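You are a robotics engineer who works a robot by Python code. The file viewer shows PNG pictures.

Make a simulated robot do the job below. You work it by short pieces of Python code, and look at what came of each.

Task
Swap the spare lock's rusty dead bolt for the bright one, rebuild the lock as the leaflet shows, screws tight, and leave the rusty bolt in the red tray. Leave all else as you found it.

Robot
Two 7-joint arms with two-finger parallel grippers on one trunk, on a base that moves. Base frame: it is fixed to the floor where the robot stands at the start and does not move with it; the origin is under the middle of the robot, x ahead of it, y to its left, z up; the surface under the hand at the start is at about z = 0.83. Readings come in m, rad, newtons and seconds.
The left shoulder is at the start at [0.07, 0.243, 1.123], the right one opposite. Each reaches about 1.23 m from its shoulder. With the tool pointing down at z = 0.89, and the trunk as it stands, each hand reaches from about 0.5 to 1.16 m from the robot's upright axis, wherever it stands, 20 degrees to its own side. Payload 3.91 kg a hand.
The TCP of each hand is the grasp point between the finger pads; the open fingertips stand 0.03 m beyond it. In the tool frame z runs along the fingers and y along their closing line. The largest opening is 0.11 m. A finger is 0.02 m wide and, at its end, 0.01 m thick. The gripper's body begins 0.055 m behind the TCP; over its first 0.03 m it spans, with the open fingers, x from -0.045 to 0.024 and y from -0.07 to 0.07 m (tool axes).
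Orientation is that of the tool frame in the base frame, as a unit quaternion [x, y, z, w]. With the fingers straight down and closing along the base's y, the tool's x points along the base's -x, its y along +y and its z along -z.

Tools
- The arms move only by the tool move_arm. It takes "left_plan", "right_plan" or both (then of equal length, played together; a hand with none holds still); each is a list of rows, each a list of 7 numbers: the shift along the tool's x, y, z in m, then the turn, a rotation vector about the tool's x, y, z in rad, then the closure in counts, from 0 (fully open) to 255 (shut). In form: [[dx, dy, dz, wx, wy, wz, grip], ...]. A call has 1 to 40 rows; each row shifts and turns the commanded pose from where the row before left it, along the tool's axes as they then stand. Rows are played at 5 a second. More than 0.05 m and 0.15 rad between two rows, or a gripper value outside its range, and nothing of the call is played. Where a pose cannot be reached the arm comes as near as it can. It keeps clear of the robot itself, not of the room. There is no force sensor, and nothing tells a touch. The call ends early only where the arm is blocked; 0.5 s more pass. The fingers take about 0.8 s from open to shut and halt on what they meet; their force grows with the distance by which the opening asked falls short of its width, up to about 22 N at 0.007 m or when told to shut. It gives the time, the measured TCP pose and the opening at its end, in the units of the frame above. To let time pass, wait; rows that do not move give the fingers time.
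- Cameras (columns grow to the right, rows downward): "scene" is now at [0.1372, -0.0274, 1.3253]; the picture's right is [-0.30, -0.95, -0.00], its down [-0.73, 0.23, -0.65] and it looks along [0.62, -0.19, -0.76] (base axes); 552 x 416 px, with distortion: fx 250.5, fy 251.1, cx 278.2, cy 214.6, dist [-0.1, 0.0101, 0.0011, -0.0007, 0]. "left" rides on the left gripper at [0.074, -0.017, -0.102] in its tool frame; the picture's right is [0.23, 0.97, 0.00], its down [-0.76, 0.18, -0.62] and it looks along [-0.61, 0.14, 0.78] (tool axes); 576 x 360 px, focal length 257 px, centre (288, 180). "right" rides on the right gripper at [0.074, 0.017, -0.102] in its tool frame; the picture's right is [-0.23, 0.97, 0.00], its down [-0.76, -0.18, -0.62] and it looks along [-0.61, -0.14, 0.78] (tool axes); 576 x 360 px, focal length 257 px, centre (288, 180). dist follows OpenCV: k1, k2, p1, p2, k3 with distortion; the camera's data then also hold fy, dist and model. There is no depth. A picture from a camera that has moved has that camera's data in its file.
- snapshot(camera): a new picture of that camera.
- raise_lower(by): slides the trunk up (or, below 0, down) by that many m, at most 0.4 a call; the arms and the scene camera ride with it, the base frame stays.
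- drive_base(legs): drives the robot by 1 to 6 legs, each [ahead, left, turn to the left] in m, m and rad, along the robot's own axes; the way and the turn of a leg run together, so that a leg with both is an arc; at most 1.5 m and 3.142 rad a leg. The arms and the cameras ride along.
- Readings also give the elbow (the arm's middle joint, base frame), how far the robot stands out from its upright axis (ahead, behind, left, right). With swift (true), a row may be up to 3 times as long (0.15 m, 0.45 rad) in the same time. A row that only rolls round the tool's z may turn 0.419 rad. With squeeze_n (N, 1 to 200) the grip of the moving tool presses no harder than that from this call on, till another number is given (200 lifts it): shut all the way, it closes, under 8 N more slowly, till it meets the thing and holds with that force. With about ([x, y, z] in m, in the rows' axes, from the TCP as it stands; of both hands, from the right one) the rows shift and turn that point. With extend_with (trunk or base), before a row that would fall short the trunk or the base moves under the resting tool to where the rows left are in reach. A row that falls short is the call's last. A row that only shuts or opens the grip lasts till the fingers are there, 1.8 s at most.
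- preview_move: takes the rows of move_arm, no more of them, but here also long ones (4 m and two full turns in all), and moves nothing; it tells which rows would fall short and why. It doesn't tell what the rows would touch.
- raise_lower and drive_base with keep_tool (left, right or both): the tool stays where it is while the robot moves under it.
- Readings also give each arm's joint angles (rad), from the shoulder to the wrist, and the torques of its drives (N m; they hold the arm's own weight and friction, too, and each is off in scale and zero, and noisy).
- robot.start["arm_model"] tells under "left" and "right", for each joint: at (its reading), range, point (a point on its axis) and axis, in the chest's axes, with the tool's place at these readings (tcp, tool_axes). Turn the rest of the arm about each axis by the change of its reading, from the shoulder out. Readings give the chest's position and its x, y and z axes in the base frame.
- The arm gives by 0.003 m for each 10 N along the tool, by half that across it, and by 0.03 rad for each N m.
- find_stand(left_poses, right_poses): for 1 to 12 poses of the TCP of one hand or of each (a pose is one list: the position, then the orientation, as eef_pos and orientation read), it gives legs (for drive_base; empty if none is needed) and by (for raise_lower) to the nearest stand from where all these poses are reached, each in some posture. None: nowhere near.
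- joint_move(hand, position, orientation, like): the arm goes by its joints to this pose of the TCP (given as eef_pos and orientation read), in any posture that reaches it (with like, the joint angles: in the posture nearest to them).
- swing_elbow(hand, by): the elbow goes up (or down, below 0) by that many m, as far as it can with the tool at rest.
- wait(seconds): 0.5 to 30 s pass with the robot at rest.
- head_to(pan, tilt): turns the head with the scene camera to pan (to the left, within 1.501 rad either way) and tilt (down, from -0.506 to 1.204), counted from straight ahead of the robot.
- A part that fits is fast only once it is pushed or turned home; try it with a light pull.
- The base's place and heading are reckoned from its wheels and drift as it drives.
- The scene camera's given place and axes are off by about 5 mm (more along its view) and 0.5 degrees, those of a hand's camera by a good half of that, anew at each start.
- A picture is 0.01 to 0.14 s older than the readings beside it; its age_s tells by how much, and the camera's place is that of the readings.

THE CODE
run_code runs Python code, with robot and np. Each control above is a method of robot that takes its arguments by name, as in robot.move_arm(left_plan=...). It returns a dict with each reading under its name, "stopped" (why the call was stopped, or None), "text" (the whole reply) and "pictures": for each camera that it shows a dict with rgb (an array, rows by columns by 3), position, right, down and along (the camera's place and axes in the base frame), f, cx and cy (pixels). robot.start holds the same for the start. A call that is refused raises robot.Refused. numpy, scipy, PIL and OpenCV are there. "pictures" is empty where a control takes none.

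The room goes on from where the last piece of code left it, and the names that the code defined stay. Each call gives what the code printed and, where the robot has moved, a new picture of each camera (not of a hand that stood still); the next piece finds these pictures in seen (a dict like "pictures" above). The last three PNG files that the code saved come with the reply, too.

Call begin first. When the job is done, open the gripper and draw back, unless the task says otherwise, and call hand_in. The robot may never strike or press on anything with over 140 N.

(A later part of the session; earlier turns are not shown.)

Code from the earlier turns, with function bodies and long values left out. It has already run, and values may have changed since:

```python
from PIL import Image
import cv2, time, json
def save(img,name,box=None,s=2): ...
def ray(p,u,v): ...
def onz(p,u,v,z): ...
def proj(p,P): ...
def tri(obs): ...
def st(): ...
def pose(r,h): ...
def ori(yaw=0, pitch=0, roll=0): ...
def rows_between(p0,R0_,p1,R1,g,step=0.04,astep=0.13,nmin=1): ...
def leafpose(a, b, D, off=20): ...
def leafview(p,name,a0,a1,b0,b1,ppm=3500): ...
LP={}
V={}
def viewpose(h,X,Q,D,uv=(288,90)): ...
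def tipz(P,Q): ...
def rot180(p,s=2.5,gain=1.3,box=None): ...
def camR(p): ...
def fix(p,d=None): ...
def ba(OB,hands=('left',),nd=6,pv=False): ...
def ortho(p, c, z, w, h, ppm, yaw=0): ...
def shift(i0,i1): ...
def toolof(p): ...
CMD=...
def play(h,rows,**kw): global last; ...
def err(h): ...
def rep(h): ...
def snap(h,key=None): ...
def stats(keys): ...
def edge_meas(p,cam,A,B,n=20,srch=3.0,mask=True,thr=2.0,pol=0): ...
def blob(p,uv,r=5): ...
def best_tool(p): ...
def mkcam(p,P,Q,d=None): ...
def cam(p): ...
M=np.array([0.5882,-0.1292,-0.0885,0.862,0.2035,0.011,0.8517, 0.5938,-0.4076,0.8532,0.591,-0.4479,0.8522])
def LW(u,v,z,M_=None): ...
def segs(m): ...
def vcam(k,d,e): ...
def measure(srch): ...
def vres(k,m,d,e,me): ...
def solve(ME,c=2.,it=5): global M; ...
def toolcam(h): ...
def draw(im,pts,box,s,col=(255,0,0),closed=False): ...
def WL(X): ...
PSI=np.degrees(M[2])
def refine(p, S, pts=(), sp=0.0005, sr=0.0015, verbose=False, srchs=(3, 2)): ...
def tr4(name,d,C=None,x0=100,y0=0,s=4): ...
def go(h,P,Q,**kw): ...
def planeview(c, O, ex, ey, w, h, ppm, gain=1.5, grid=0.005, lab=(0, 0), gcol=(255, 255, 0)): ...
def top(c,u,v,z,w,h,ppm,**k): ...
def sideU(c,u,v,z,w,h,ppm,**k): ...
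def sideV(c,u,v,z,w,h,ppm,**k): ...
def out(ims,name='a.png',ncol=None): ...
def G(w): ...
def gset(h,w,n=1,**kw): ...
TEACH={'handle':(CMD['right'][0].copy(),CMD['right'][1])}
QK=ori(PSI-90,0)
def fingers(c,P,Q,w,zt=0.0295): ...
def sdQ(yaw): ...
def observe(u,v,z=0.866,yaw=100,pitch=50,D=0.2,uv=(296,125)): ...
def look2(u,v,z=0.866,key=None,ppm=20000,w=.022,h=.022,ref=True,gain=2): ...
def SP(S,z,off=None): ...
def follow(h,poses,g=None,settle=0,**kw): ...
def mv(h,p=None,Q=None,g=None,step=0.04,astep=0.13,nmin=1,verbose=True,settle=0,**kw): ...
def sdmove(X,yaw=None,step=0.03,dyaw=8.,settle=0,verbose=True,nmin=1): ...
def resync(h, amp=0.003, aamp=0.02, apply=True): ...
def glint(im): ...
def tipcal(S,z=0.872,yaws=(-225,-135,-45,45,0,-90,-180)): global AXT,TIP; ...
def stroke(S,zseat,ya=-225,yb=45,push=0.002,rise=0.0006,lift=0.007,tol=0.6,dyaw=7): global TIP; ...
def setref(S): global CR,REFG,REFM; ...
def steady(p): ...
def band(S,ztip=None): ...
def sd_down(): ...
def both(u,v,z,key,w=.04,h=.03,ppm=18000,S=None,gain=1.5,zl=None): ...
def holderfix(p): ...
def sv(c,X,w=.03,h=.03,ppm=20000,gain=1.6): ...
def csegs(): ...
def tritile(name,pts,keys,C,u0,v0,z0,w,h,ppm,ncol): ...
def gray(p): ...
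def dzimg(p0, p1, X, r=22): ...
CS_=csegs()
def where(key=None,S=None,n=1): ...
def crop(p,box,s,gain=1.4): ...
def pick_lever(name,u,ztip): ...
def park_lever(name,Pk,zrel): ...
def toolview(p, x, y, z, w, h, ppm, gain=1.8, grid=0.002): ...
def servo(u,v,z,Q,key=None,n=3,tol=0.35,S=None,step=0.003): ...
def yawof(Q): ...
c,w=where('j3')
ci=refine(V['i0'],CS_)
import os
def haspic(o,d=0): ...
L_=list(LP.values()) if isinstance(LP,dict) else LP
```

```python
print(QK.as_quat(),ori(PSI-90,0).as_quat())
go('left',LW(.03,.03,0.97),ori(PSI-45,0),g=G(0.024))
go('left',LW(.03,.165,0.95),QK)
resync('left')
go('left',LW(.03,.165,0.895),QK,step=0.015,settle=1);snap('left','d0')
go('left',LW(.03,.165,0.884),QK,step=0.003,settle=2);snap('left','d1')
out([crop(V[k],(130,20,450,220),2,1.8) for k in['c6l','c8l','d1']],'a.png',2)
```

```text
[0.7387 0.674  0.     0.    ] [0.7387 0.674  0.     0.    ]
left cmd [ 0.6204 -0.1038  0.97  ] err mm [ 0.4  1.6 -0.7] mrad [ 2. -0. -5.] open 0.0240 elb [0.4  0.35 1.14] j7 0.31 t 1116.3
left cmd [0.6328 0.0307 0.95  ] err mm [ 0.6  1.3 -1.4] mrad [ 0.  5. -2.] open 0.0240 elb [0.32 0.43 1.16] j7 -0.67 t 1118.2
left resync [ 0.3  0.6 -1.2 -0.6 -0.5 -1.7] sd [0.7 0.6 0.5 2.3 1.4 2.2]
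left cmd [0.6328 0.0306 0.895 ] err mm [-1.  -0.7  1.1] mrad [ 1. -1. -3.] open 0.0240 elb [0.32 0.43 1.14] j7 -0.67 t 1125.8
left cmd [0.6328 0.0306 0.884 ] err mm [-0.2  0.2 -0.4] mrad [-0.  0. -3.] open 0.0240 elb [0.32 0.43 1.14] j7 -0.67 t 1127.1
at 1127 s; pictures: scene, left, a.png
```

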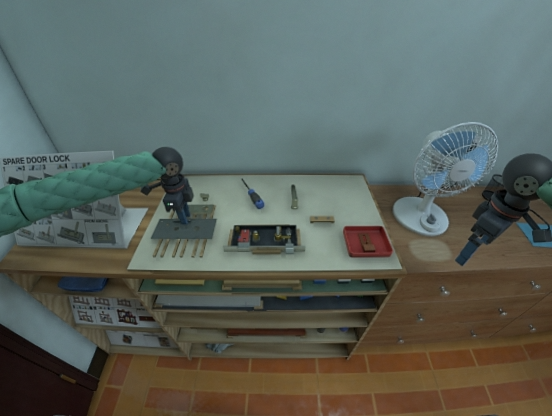

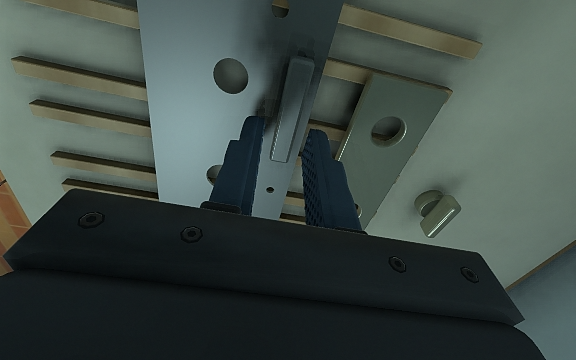

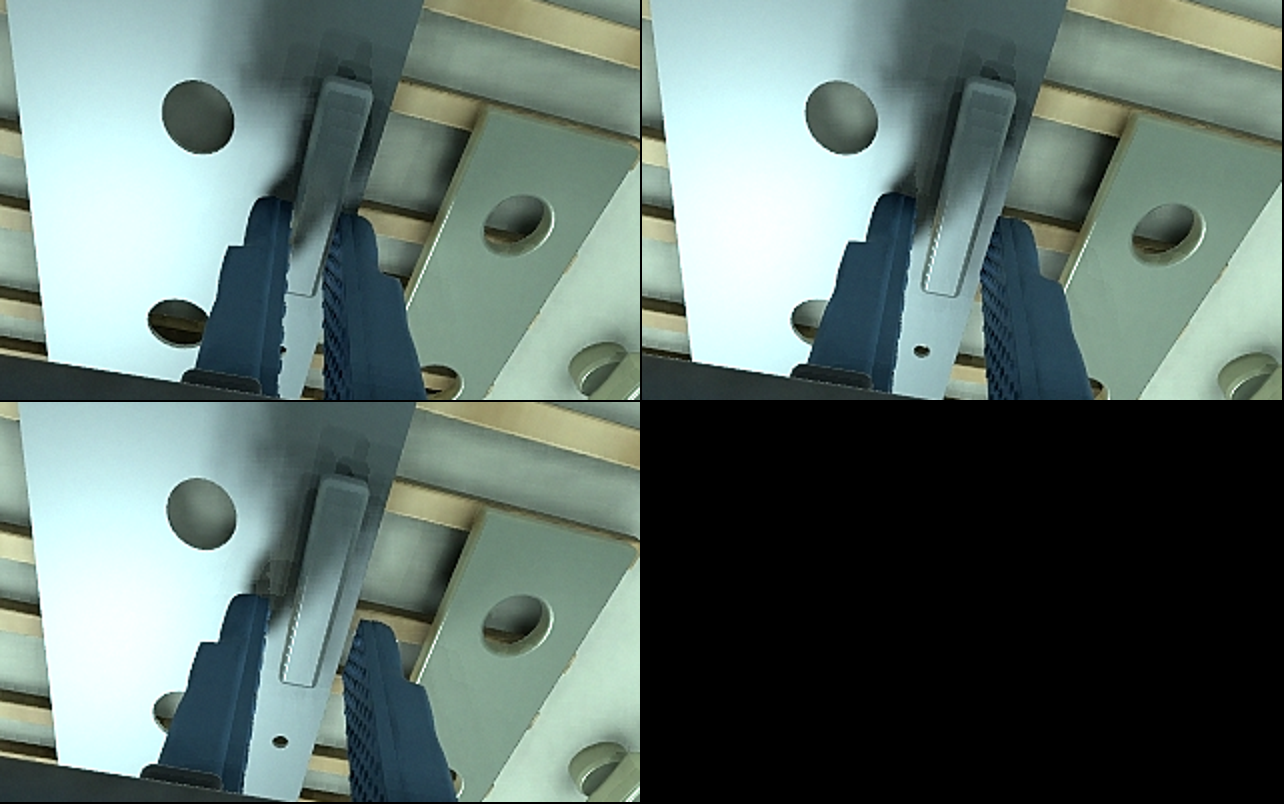

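```python
go('left',LW(.03,.165,0.8790),QK,step=0.002,settle=2);snap('left','d2')
def pcorr(k1,k2,boxes):
    ga=V[k1]['rgb'].astype(float).mean(2);gb=V[k2]['rgb'].astype(float).mean(2)
    for (x0,y0,x1,y1) in boxes:
        s,r=cv2.phaseCorrelate(ga[y0:y1,x0:x1],gb[y0:y1,x0:x1],cv2.createHanningWindow((x1-x0,y1-y0),cv2.CV_64F));print((x0,y0),np.round(s,2),round(r,2))
pcorr('c8l','d2',[(200,45,260,105),(275,40,335,100),(355,100,420,160)])
print((WL(TEACH['cover'][0])*1000).round(1),(WL(TEACH['cover_park'][0])*1000).round(1))
for k in['c0l','c1l','c2l','c3l']:print(k,(WL(refine(V[k],segs(M))['tool'][0])*1000).round(1),(WL(V[k]['cmd'][0])*1000).round(1),V[k]['open'])
out([crop(V[k],(130,20,450,220),2,1.8) for k in['c8l','d2']],'a.png',2)
```

```text
left cmd [0.6328 0.0306 0.879 ] err mm [-0.1 -0.5  0.1] mrad [-0.  0. -3.] open 0.0240 elb [0.32 0.43 1.13] j7 -0.67 t 1128.2
(200, 45) [-0.15 -0.74] 0.91
(275, 40) [-0.97 -1.03] 0.93
(355, 100) [-1.19 -1.96] 0.9
[ -12.  -100.   890.3] [ 30.  165.  877.7]
c0l [-12.3 -99.3 891.7] [ -12. -100.  891.] 0.0241
c1l [-12.3 -99.4 891. ] [ -12.  -100.   890.3] 0.0241
c2l [-11.7 -99.3 890.9] [ -12.  -100.   890.3] 0.0118
c3l [-12.5 -99.9 894.2] [ -12.  -100.   894.3] 0.0118
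at 1128 s; pictures: scene, left, a.png
```

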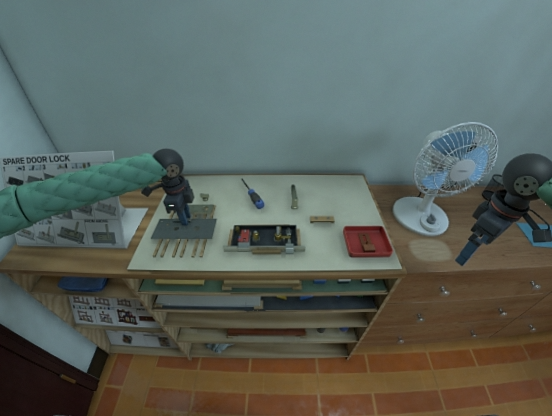

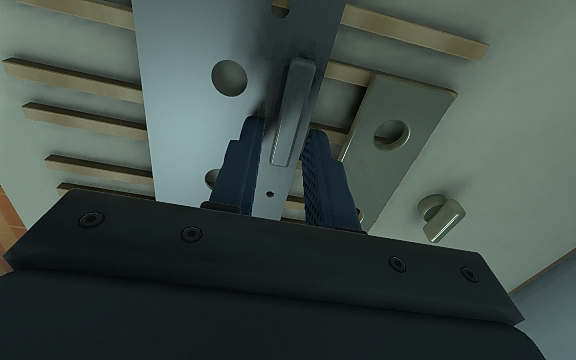

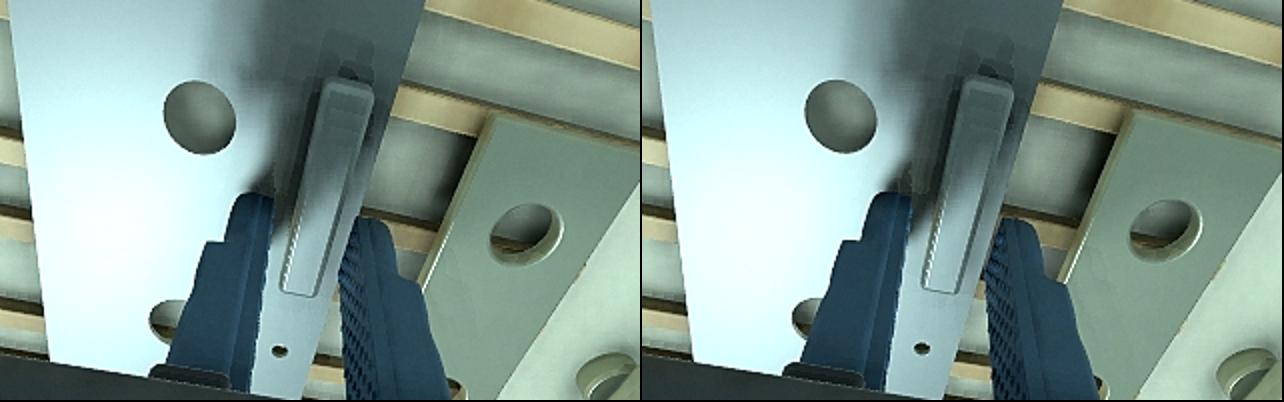

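```python
mv('left',LW(.0298,.1648,0.8785),QK,step=0.002,settle=1)
gset('left',None,3);snap('left','d3')
mv('left',CMD['left'][0]+[0,0,0.006],step=0.001,settle=1);snap('left','d4')
mv('left',CMD['left'][0]+[0,0,0.02],step=0.004,settle=1);snap('left','d5')
out([crop(V[k],(130,0,450,220),2,1.8) for k in['c6l','d3','d4','d5']],'a.png',2)
Pc,Qc=V['c0r']['cmd']
go('right',LW(-.14,-.42,1.03),ori(PSI+55,25))
go('right',Pc+[0,0,0.05],Qc)
go('right',Pc,Qc,step=0.015,settle=1)
```

```text
left cmd [0.6325 0.0304 0.8785] err mm [ 0.2 -0.4  0.7] mrad [-0.  0. -3.] open 0.0240 elb [0.32 0.43 1.13] j7 -0.67 t 1128.7
left opening 0.0117 None
left cmd [0.6325 0.0304 0.8845] err mm [ 0.1 -0.2  2.5] mrad [-1. -3. -3.] open 0.0117 elb [0.32 0.43 1.14] j7 -0.67 t 1131.6
left cmd [0.6325 0.0304 0.9045] err mm [-0.   0.9  0.1] mrad [-1. -3. -3.] open 0.0117 elb [0.32 0.43 1.14] j7 -0.67 t 1132.9
right cmd [ 0.4099 -0.5363  1.03  ] err mm [ 0.7  0.  -0.1] mrad [1. 1. 3.] open 0.1097 elb [ 0.03 -0.98  1.19] j7 0.09 t 1135.2
right cmd [ 0.4815 -0.3872  0.9859] err mm [-0.4 -0.2  0.7] mrad [3. 4. 3.] open 0.1097 elb [ 0.14 -0.93  1.12] j7 -0.25 t 1136.8
right cmd [ 0.4815 -0.3873  0.936 ] err mm [-0.   0.2  0.2] mrad [2. 4. 0.] open 0.1097 elb [ 0.14 -0.93  1.1 ] j7 -0.28 t 1138.2
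at 1138 s; pictures: scene, right, left, a.png
```

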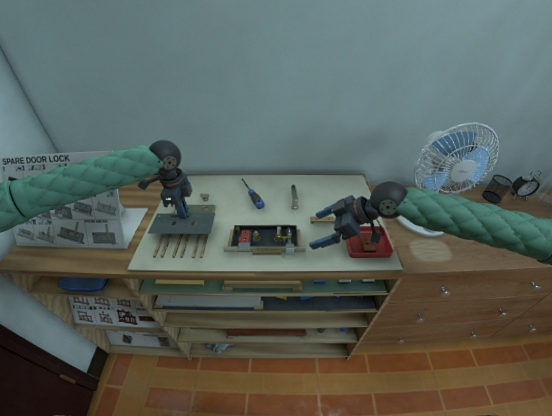

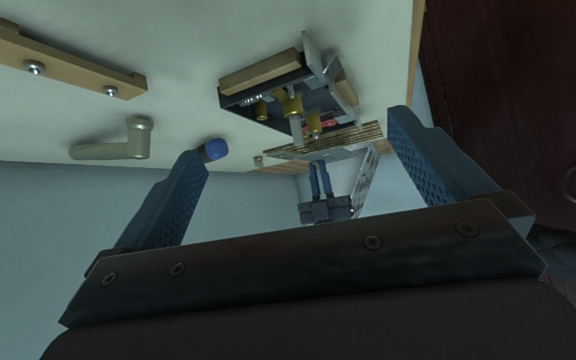

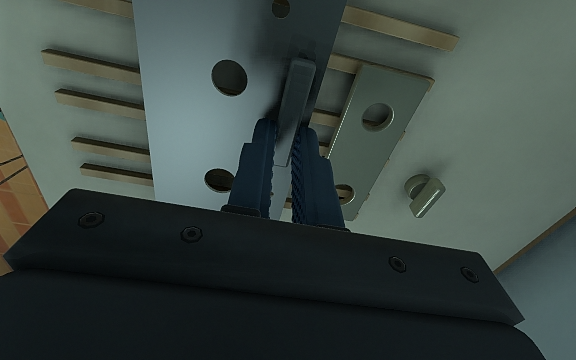

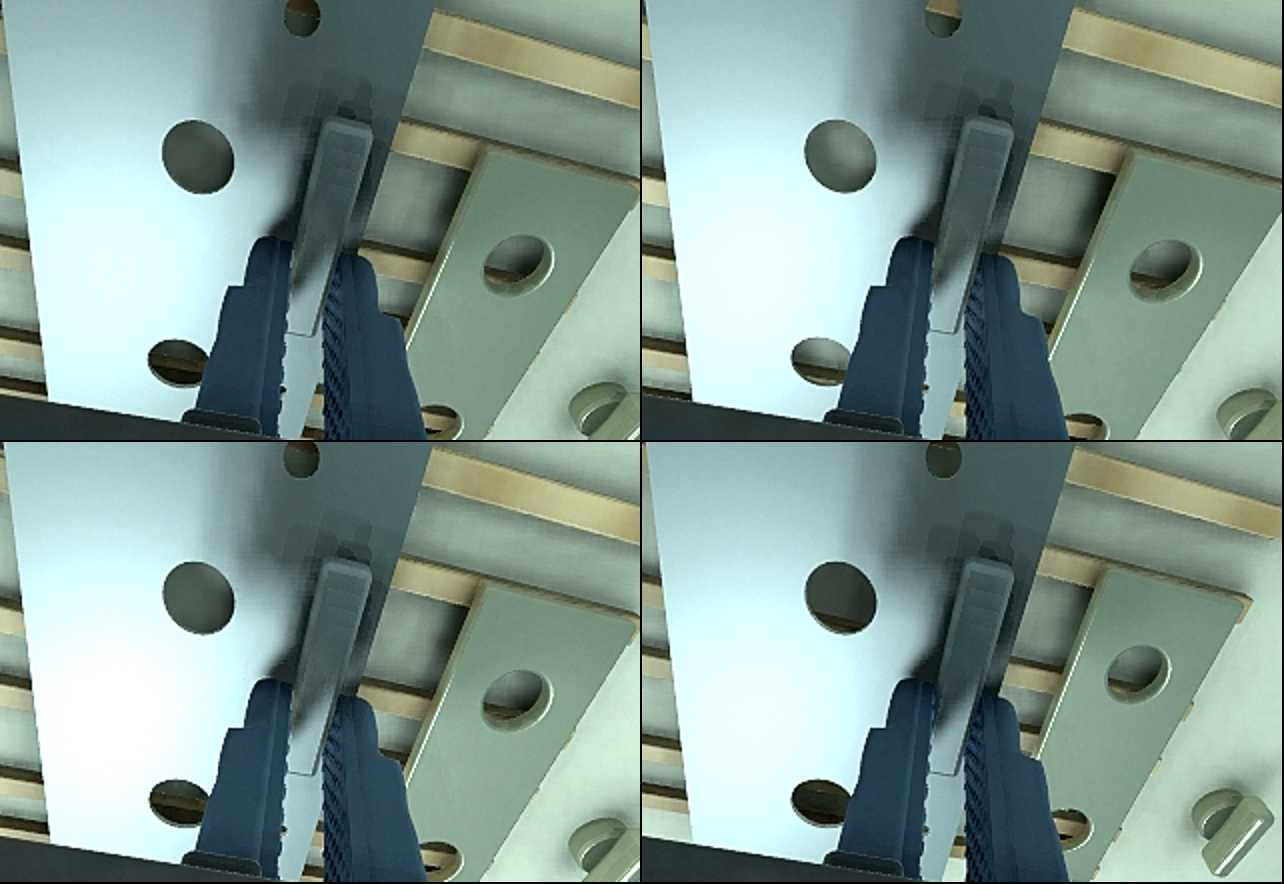

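```python
go('left',LW(.0298,.1648,0.95),QK,step=0.01)
go('left',LW(-.012,-.100,0.95),QK,step=0.02,settle=1)
go('left',LW(-.012,-.100,0.934),QK,step=0.004,settle=2);snap('left','d6l');snap('right','d6r')
out([crop(V['d6l'],(100,0,400,220),2,1.8),crop(V['d6r'],(200,20,400,200),3,1.8)],'a.png',2)
```

```text
left cmd [0.6325 0.0305 0.95  ] err mm [-0.9 -0.1  0.3] mrad [-1. -3. -3.] open 0.0117 elb [0.32 0.43 1.16] j7 -0.66 t 1140.1
left cmd [ 0.5667 -0.2295  0.95  ] err mm [-1.2 -1.6  1.2] mrad [ 1. -4. -3.] open 0.0117 elb [0.45 0.26 1.13] j7 -0.24 t 1144.1
left cmd [ 0.5667 -0.2295  0.934 ] err mm [ 0.7 -1.3  0.9] mrad [-1. -3. -3.] open 0.0117 elb [0.45 0.26 1.12] j7 -0.24 t 1145.5
at 1146 s; pictures: scene, left, a.png
```

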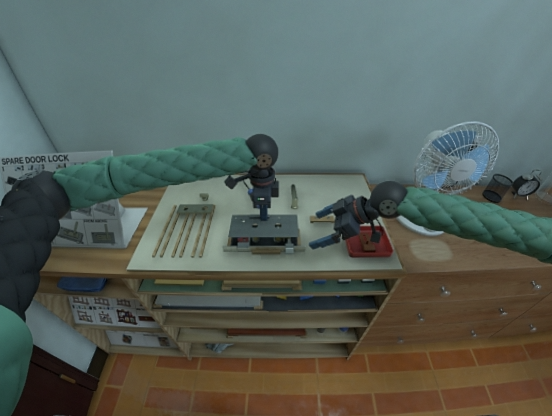

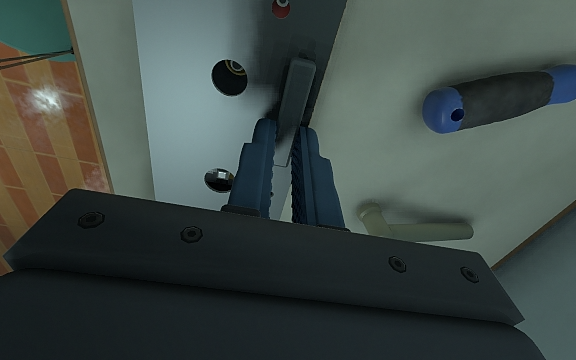

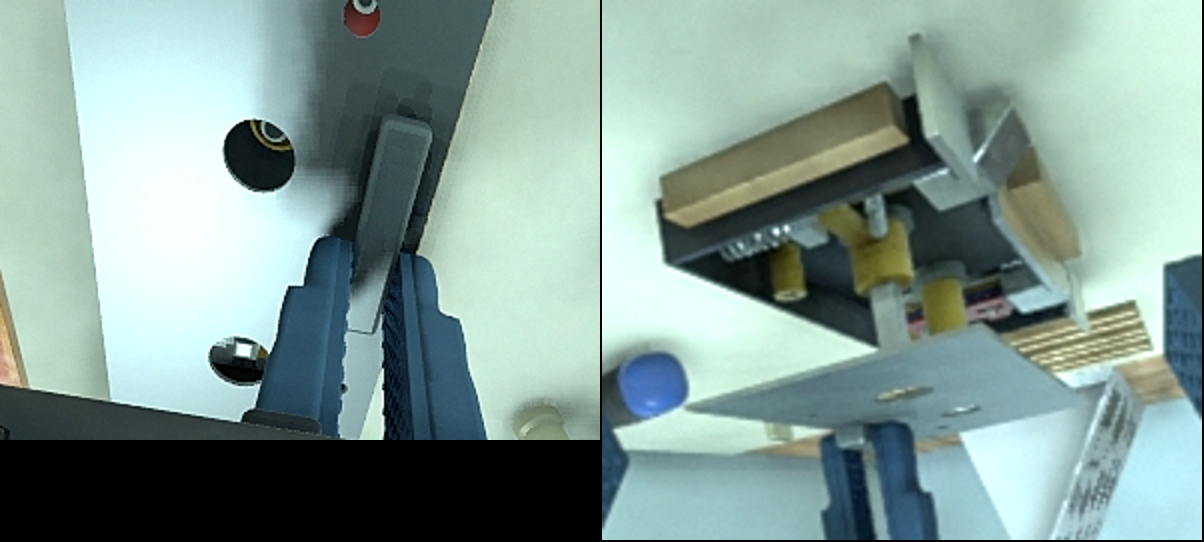

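```python
go('left',LW(-.012,-.0997,V['c5l']['cmd'][0][2]),QK,step=0.003,settle=2);snap('left','d7l');snap('right','d7r')
out([crop(V['c5l'],(150,0,400,220),2.4,1.8),crop(V['d7l'],(150,0,400,220),2.4,1.8),crop(V['c5r'],(200,20,400,200),3,1.8),crop(V['d7r'],(200,20,400,200),3,1.8)],'a.png',2)
pcorr('c5l','d7l',[(200,45,260,105),(275,40,335,100),(400,70,480,140),(350,190,410,225)])
```

```text
left cmd [ 0.5667 -0.2292  0.9162] err mm [ 1.3 -0.1  1. ] mrad [ 1. -4. -3.] open 0.0117 elb [0.44 0.26 1.12] j7 -0.25 t 1147.2
(200, 45) [-2.03  1.65] 0.78
(275, 40) [-0.35 -0.59] 1.04
(400, 70) [-2.32 -1.11] 0.81
(350, 190) [-0.27 -0.55] 0.86
at 1147 s; pictures: scene, left, a.png
```

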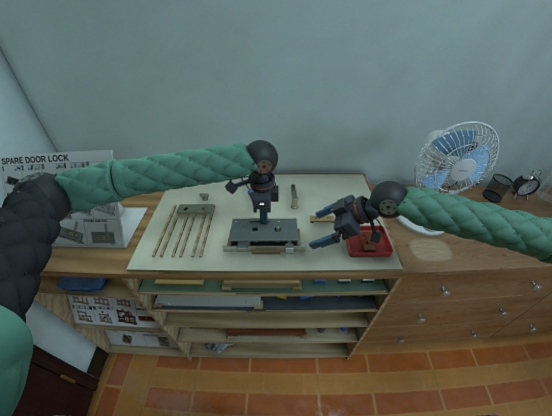

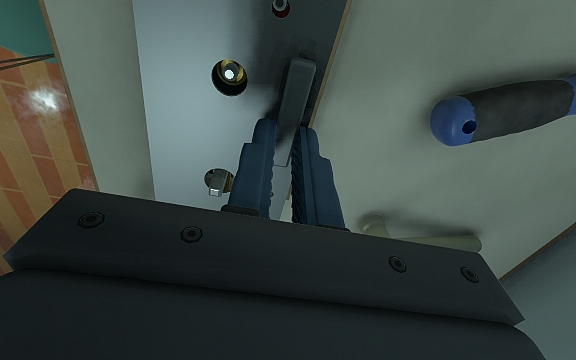

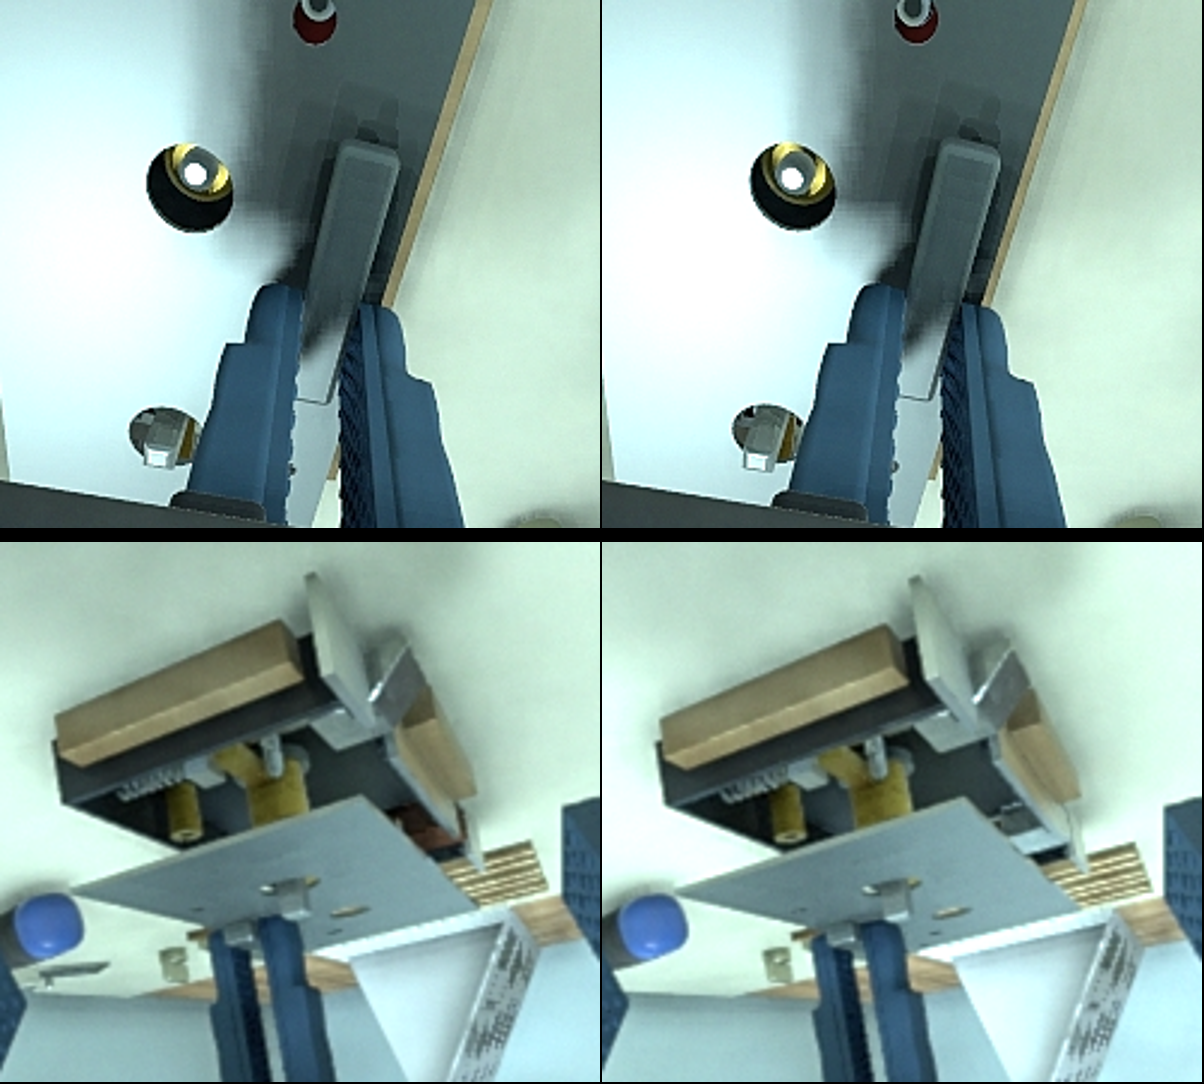

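```python
go('left',LW(-.0129,-.1008,0.912),QK,step=0.002)
go('left',LW(-.0129,-.1008,V['c4l']['cmd'][0][2]),QK,step=0.002,settle=2);snap('left','d8l');snap('right','d8r')
out([crop(V['c4l'],(190,0,370,220),3,1.8),crop(V['d8l'],(190,0,370,220),3,1.8),crop(V['c4r'],(200,20,380,170),3,1.8),crop(V['d8r'],(200,20,380,170),3,1.8)],'a.png',2)
```

```text
left cmd [ 0.5657 -0.2302  0.912 ] err mm [ 0.7 -1.   0.3] mrad [-1. -3. -3.] open 0.0117 elb [0.44 0.26 1.11] j7 -0.24 t 1148.3
left cmd [ 0.5657 -0.2302  0.9042] err mm [-0.3  0.3  1. ] mrad [ 1. -4. -3.] open 0.0117 elb [0.44 0.26 1.11] j7 -0.25 t 1149.5
at 1150 s; pictures: scene, left, a.png
```

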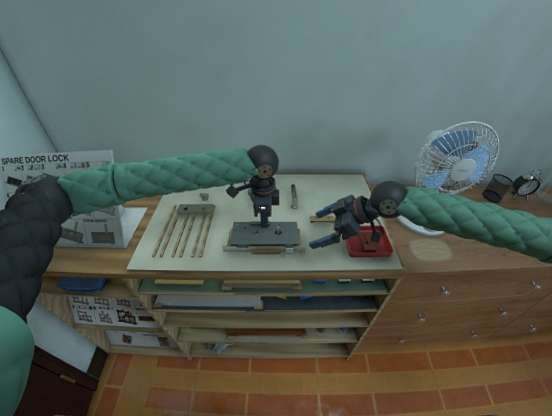

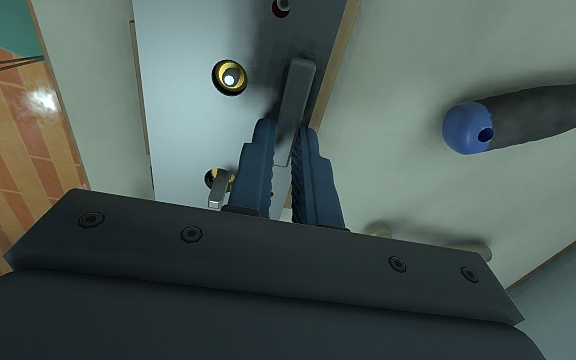

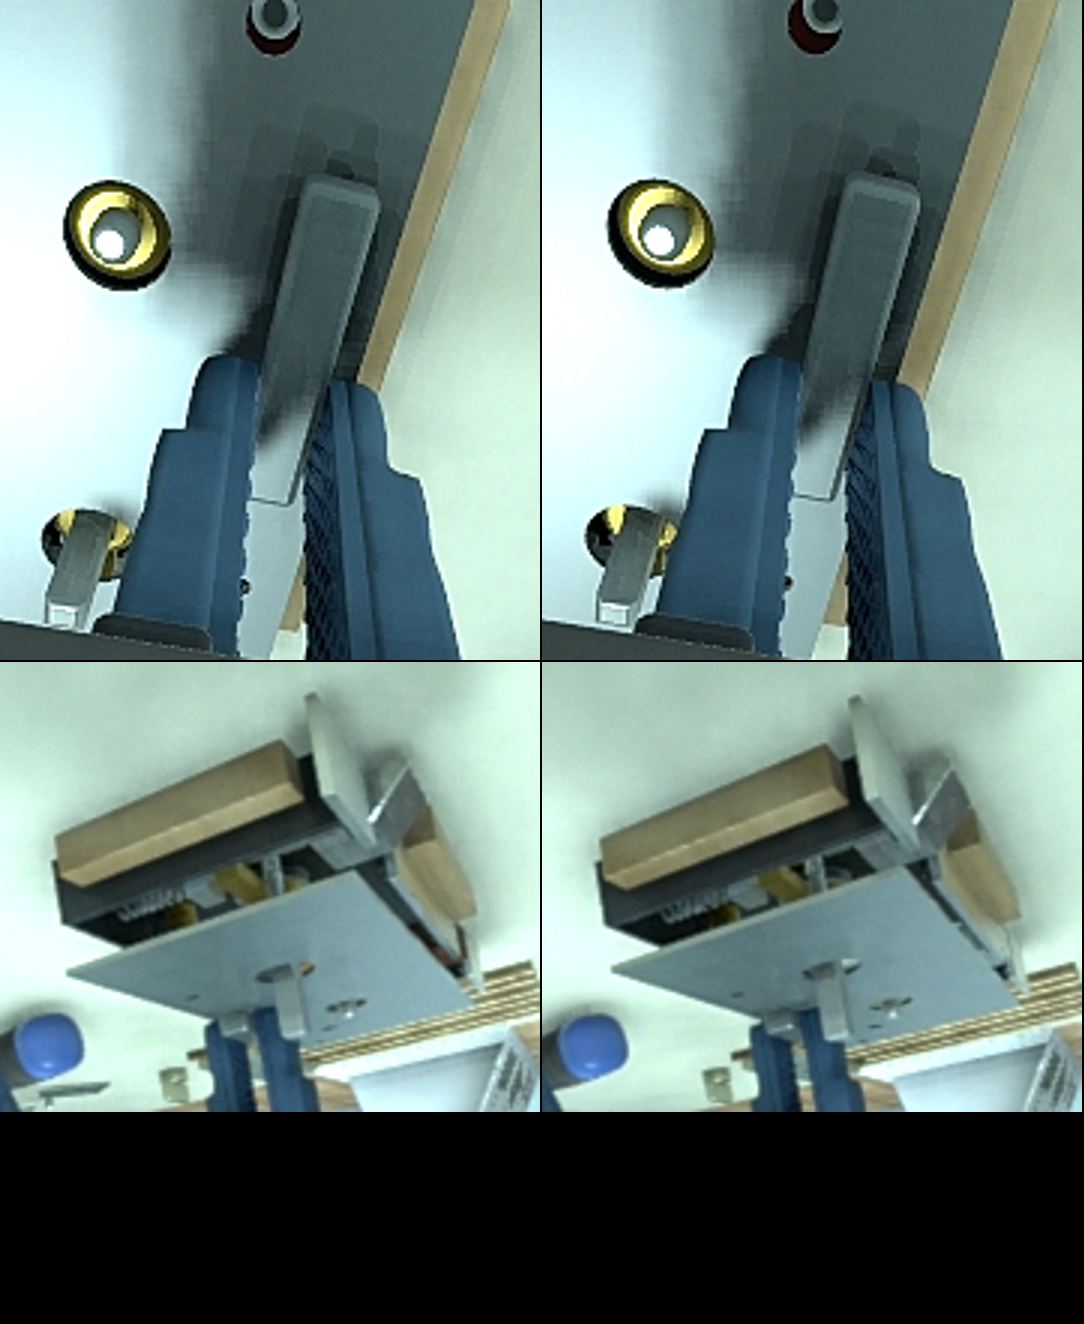

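```python
go('left',LW(-.0122,-.1008,0.8945),QK,step=0.0015,settle=2);snap('left','d9l');snap('right','d9r')
out([crop(V[k],(195,0,305,210),4,1.8) for k in['c2l','c3l','d9l']],'a.png',3)
out([crop(V[k],(200,20,380,170),3,1.8) for k in['c2r','c3r','d9r']],'b.png',3)
```

```text
left cmd [ 0.5664 -0.2302  0.8945] err mm [-0.2 -1.   4. ] mrad [-6.  3. -6.] open 0.0117 elb [0.44 0.26 1.11] j7 -0.26 t 1151.4
at 1151 s; pictures: scene, left, a.png, b.png
```

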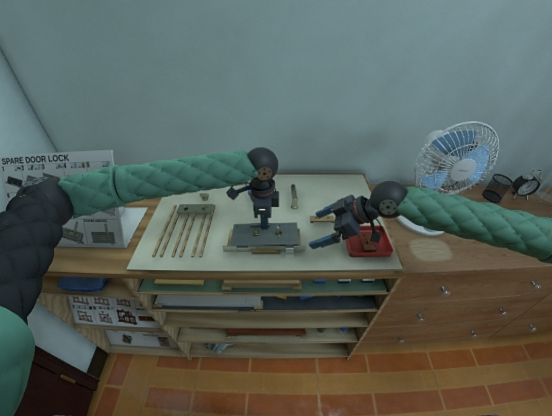

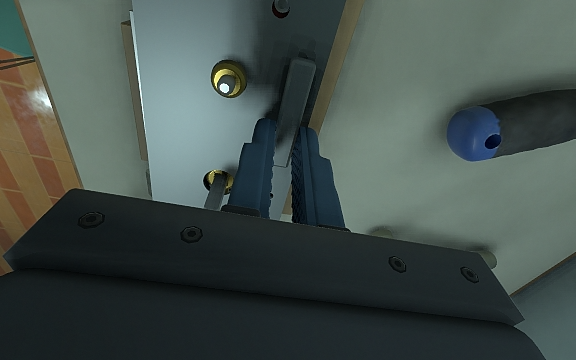

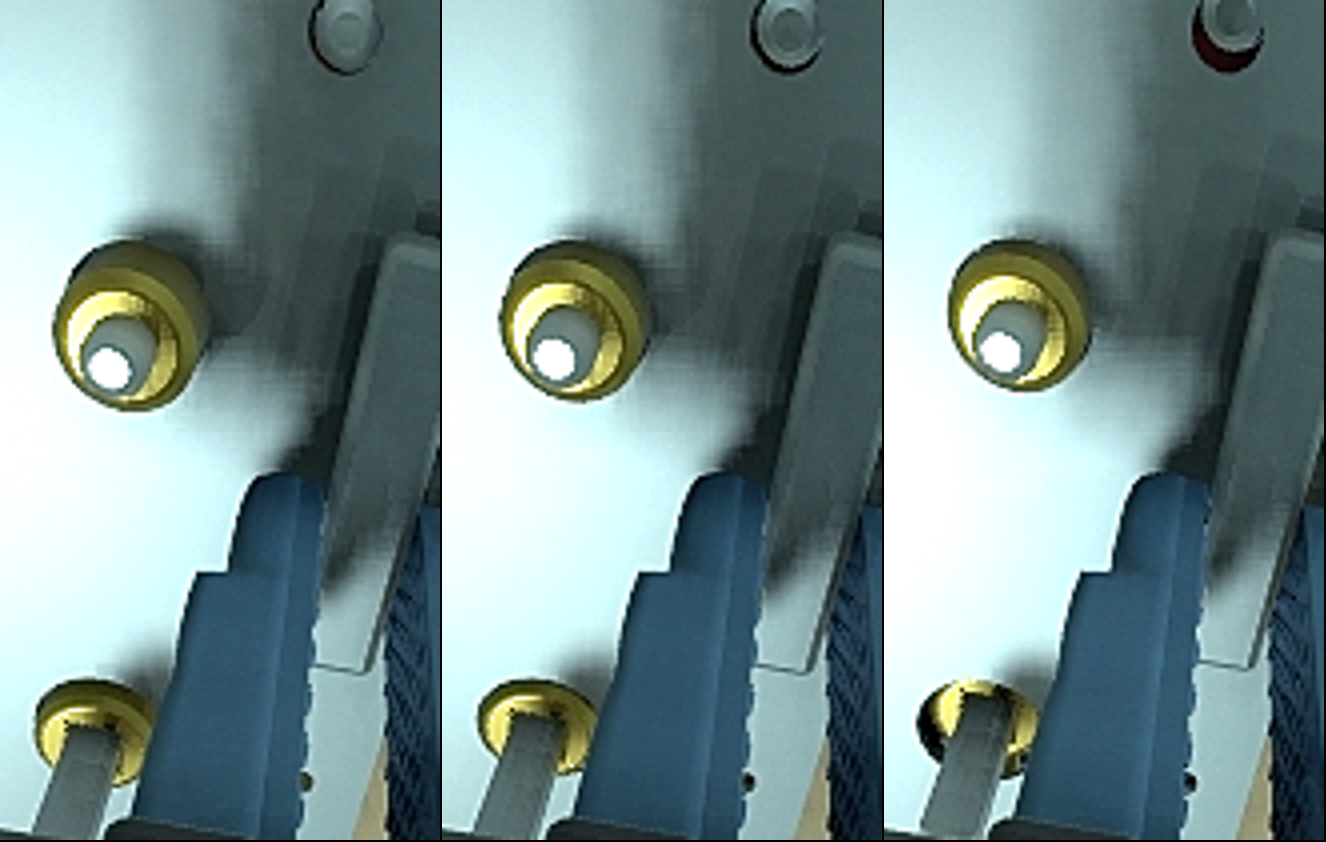

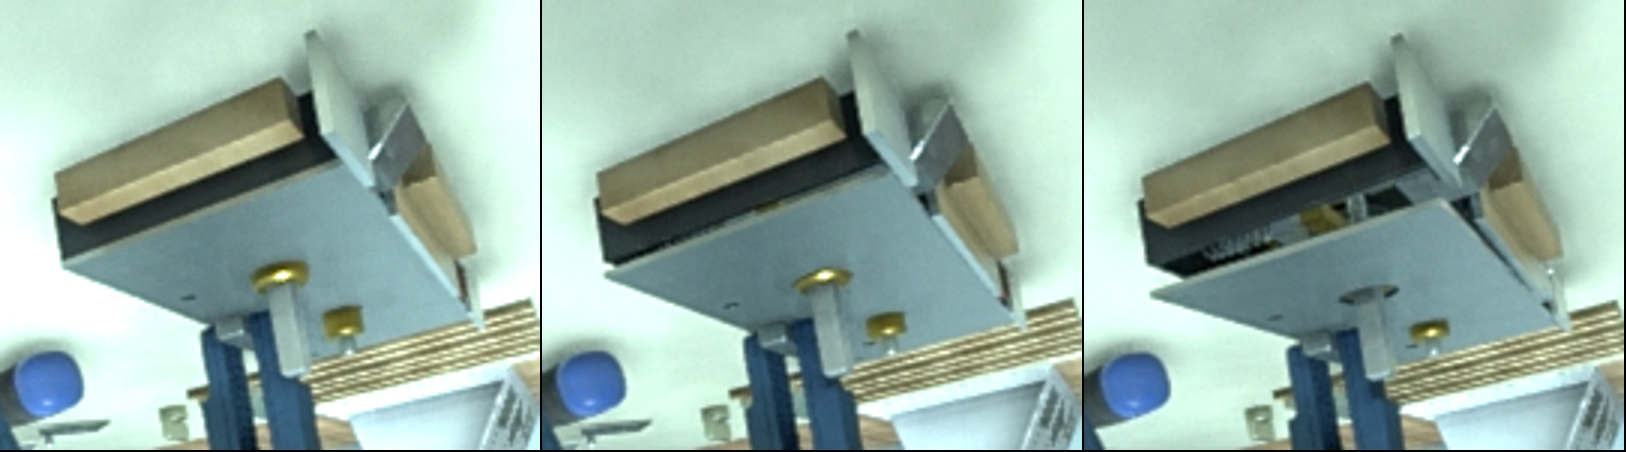

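```python
mv('left',CMD['left'][0]+[0,0,0.0055],step=0.0015,settle=2);snap('left','d10l');snap('right','d10r')
ims=[]
for k in['c2l','c4l','d9l','d10l']:
    ims.append(toolview(V[k],-0.041,-0.034,0.030,.03,.03,11000,gain=1.5))
for k in['c2l','c4l','d9l','d10l']:
    ims.append(toolview(V[k],0.027,-0.034,0.030,.03,.03,11000,gain=1.5))
for k in['c2l','c4l','d9l','d10l']:
    ims.append(toolview(V[k],0.060,-0.015,0.030,.03,.03,11000,gain=2.2))
out(ims,'a.png',4)
out([crop(V[k],(200,20,380,170),3,1.8) for k in['d9r','d10r']],'b.png',2)
```

```text
left cmd [ 0.5664 -0.2302  0.9   ] err mm [ 1.1 -0.3  1.2] mrad [ 1. -4. -3.] open 0.0117 elb [0.44 0.26 1.11] j7 -0.25 t 1152.7
at 1153 s; pictures: scene, left, a.png, b.png
```

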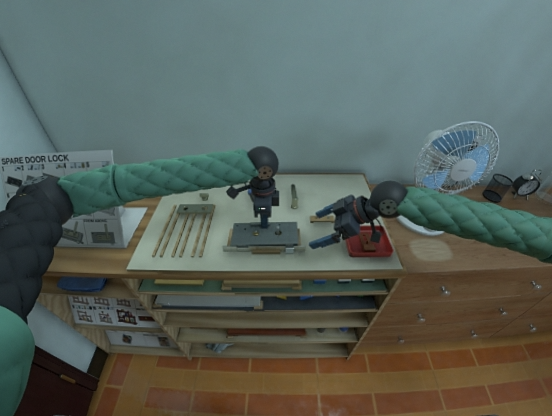

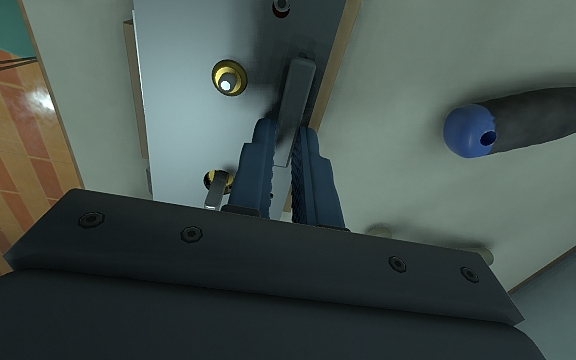

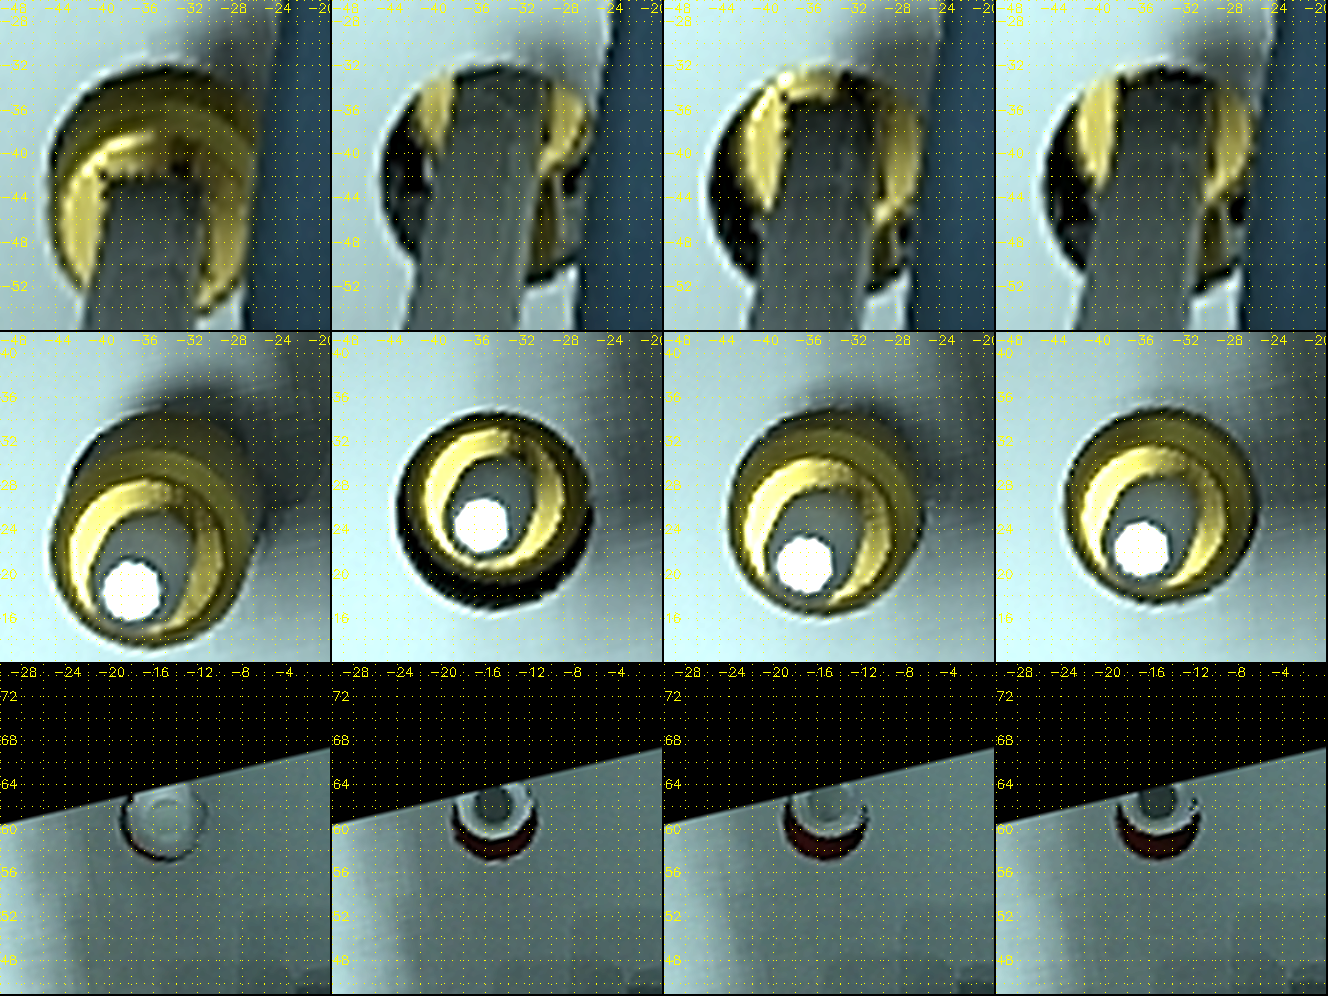

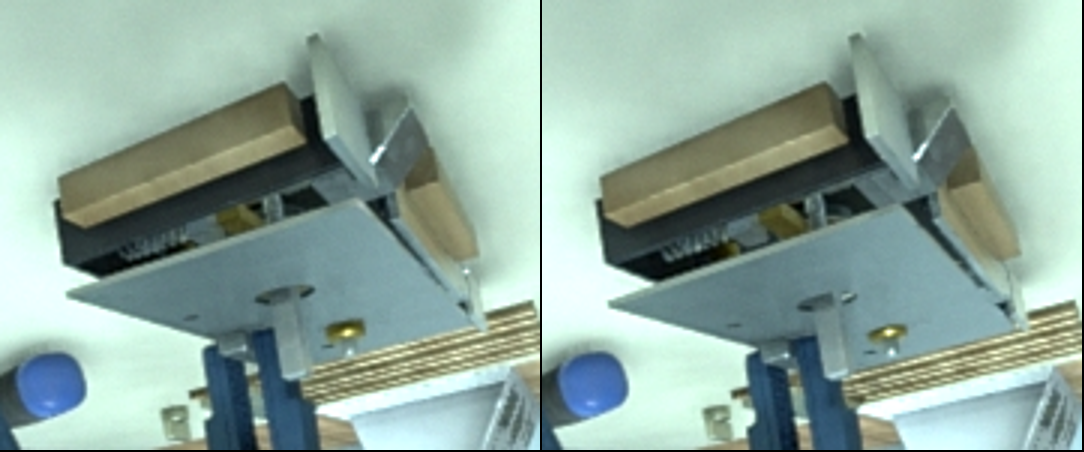

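```python
out([toolview(V[k],-0.01,-0.080,0.030,.022,.15,7000,gain=1.4) for k in['c2l','c3l','c4l','d8l','d9l','d10l']],'a.png',6)
print([(np.round(WL(s[0])*1000,1),np.round(WL(s[1])*1000,1)) for s in CS_])
out([crop(V[k],(280,55,370,140),6,1.6) for k in['c2r','c3r','d9r','d10r']],'b.png',2)
```

```text
[(array([  0.,  -3., 859.]), array([   0., -197.,  859.])), (array([ -3.,   0., 859.]), array([-85.,  -0., 859.])), (array([  -3. , -200.3,  859. ]), array([ -85. , -200.3,  859. ]))]
at 1153 s; pictures: a.png, b.png
```

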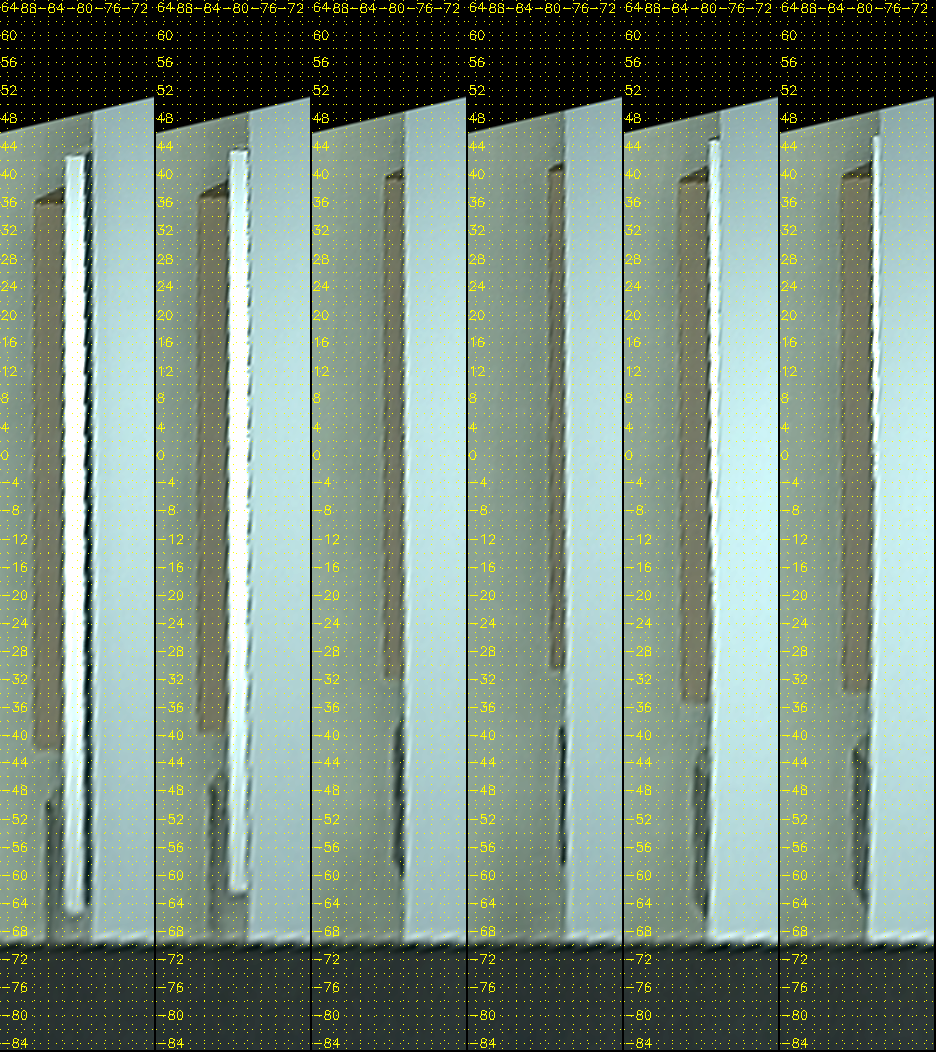

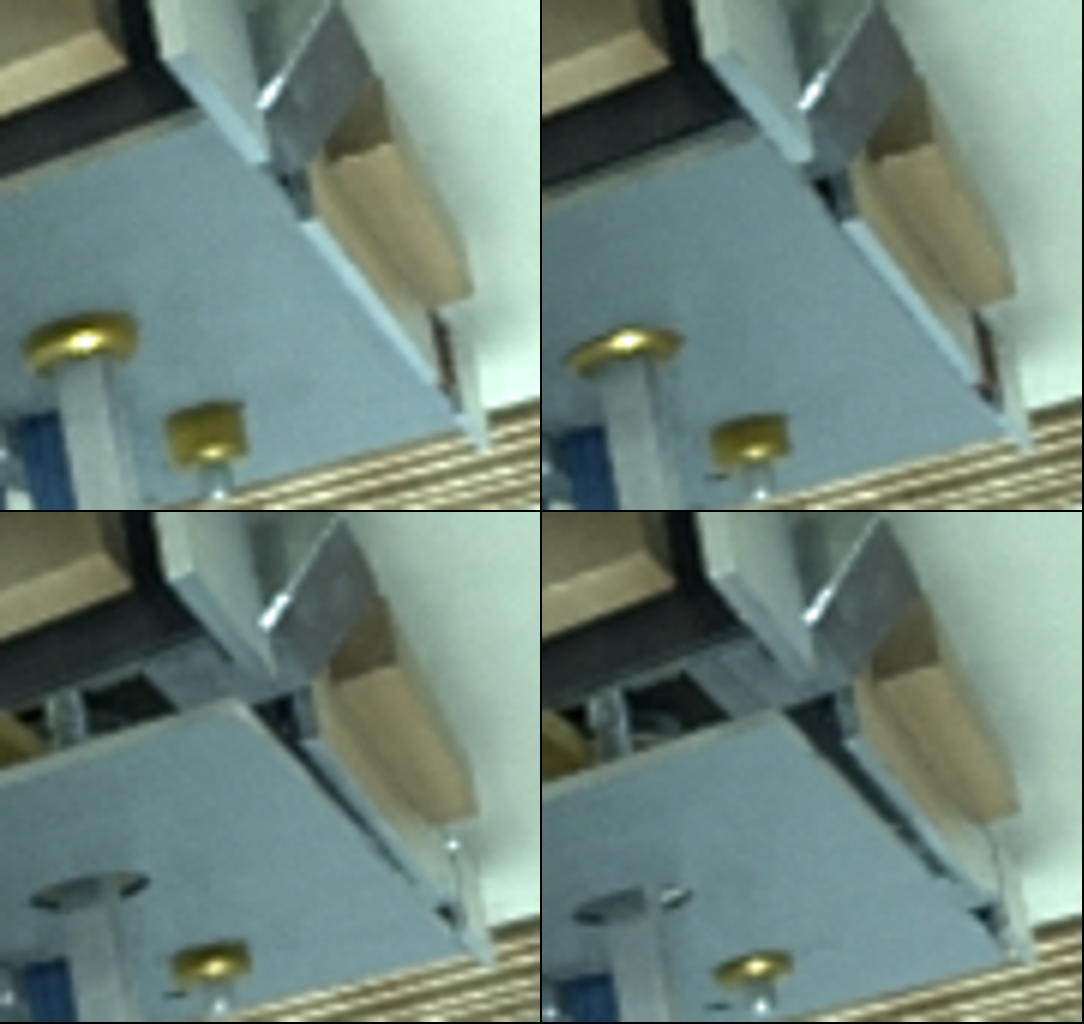

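```python
mv('left',LW(-.0118,-.1000,0.900),QK,step=0.001,settle=2);snap('left','d11l')
mv('left',LW(-.0118,-.1000,0.8955),QK,step=0.0008,settle=2);snap('left','d12l');snap('right','d12r')
out([toolview(V[k],-0.041,-0.034,0.030,.03,.03,11000,gain=1.5) for k in['c3l','d10l','d11l','d12l']],'a.png',4)
out([crop(V[k],(200,20,380,170),3,1.8) for k in['c3r','d12r']],'b.png',2)
```

```text
left cmd [ 0.5669 -0.2295  0.9   ] err mm [ 0.7 -0.8  1.1] mrad [ 1. -4. -3.] open 0.0117 elb [0.44 0.26 1.11] j7 -0.25 t 1153.4
left cmd [ 0.5669 -0.2295  0.8955] err mm [ 0.4 -0.   1.2] mrad [-2. -4. -3.] open 0.0117 elb [0.44 0.26 1.1 ] j7 -0.25 t 1155.1
at 1155 s; pictures: scene, left, a.png, b.png
```

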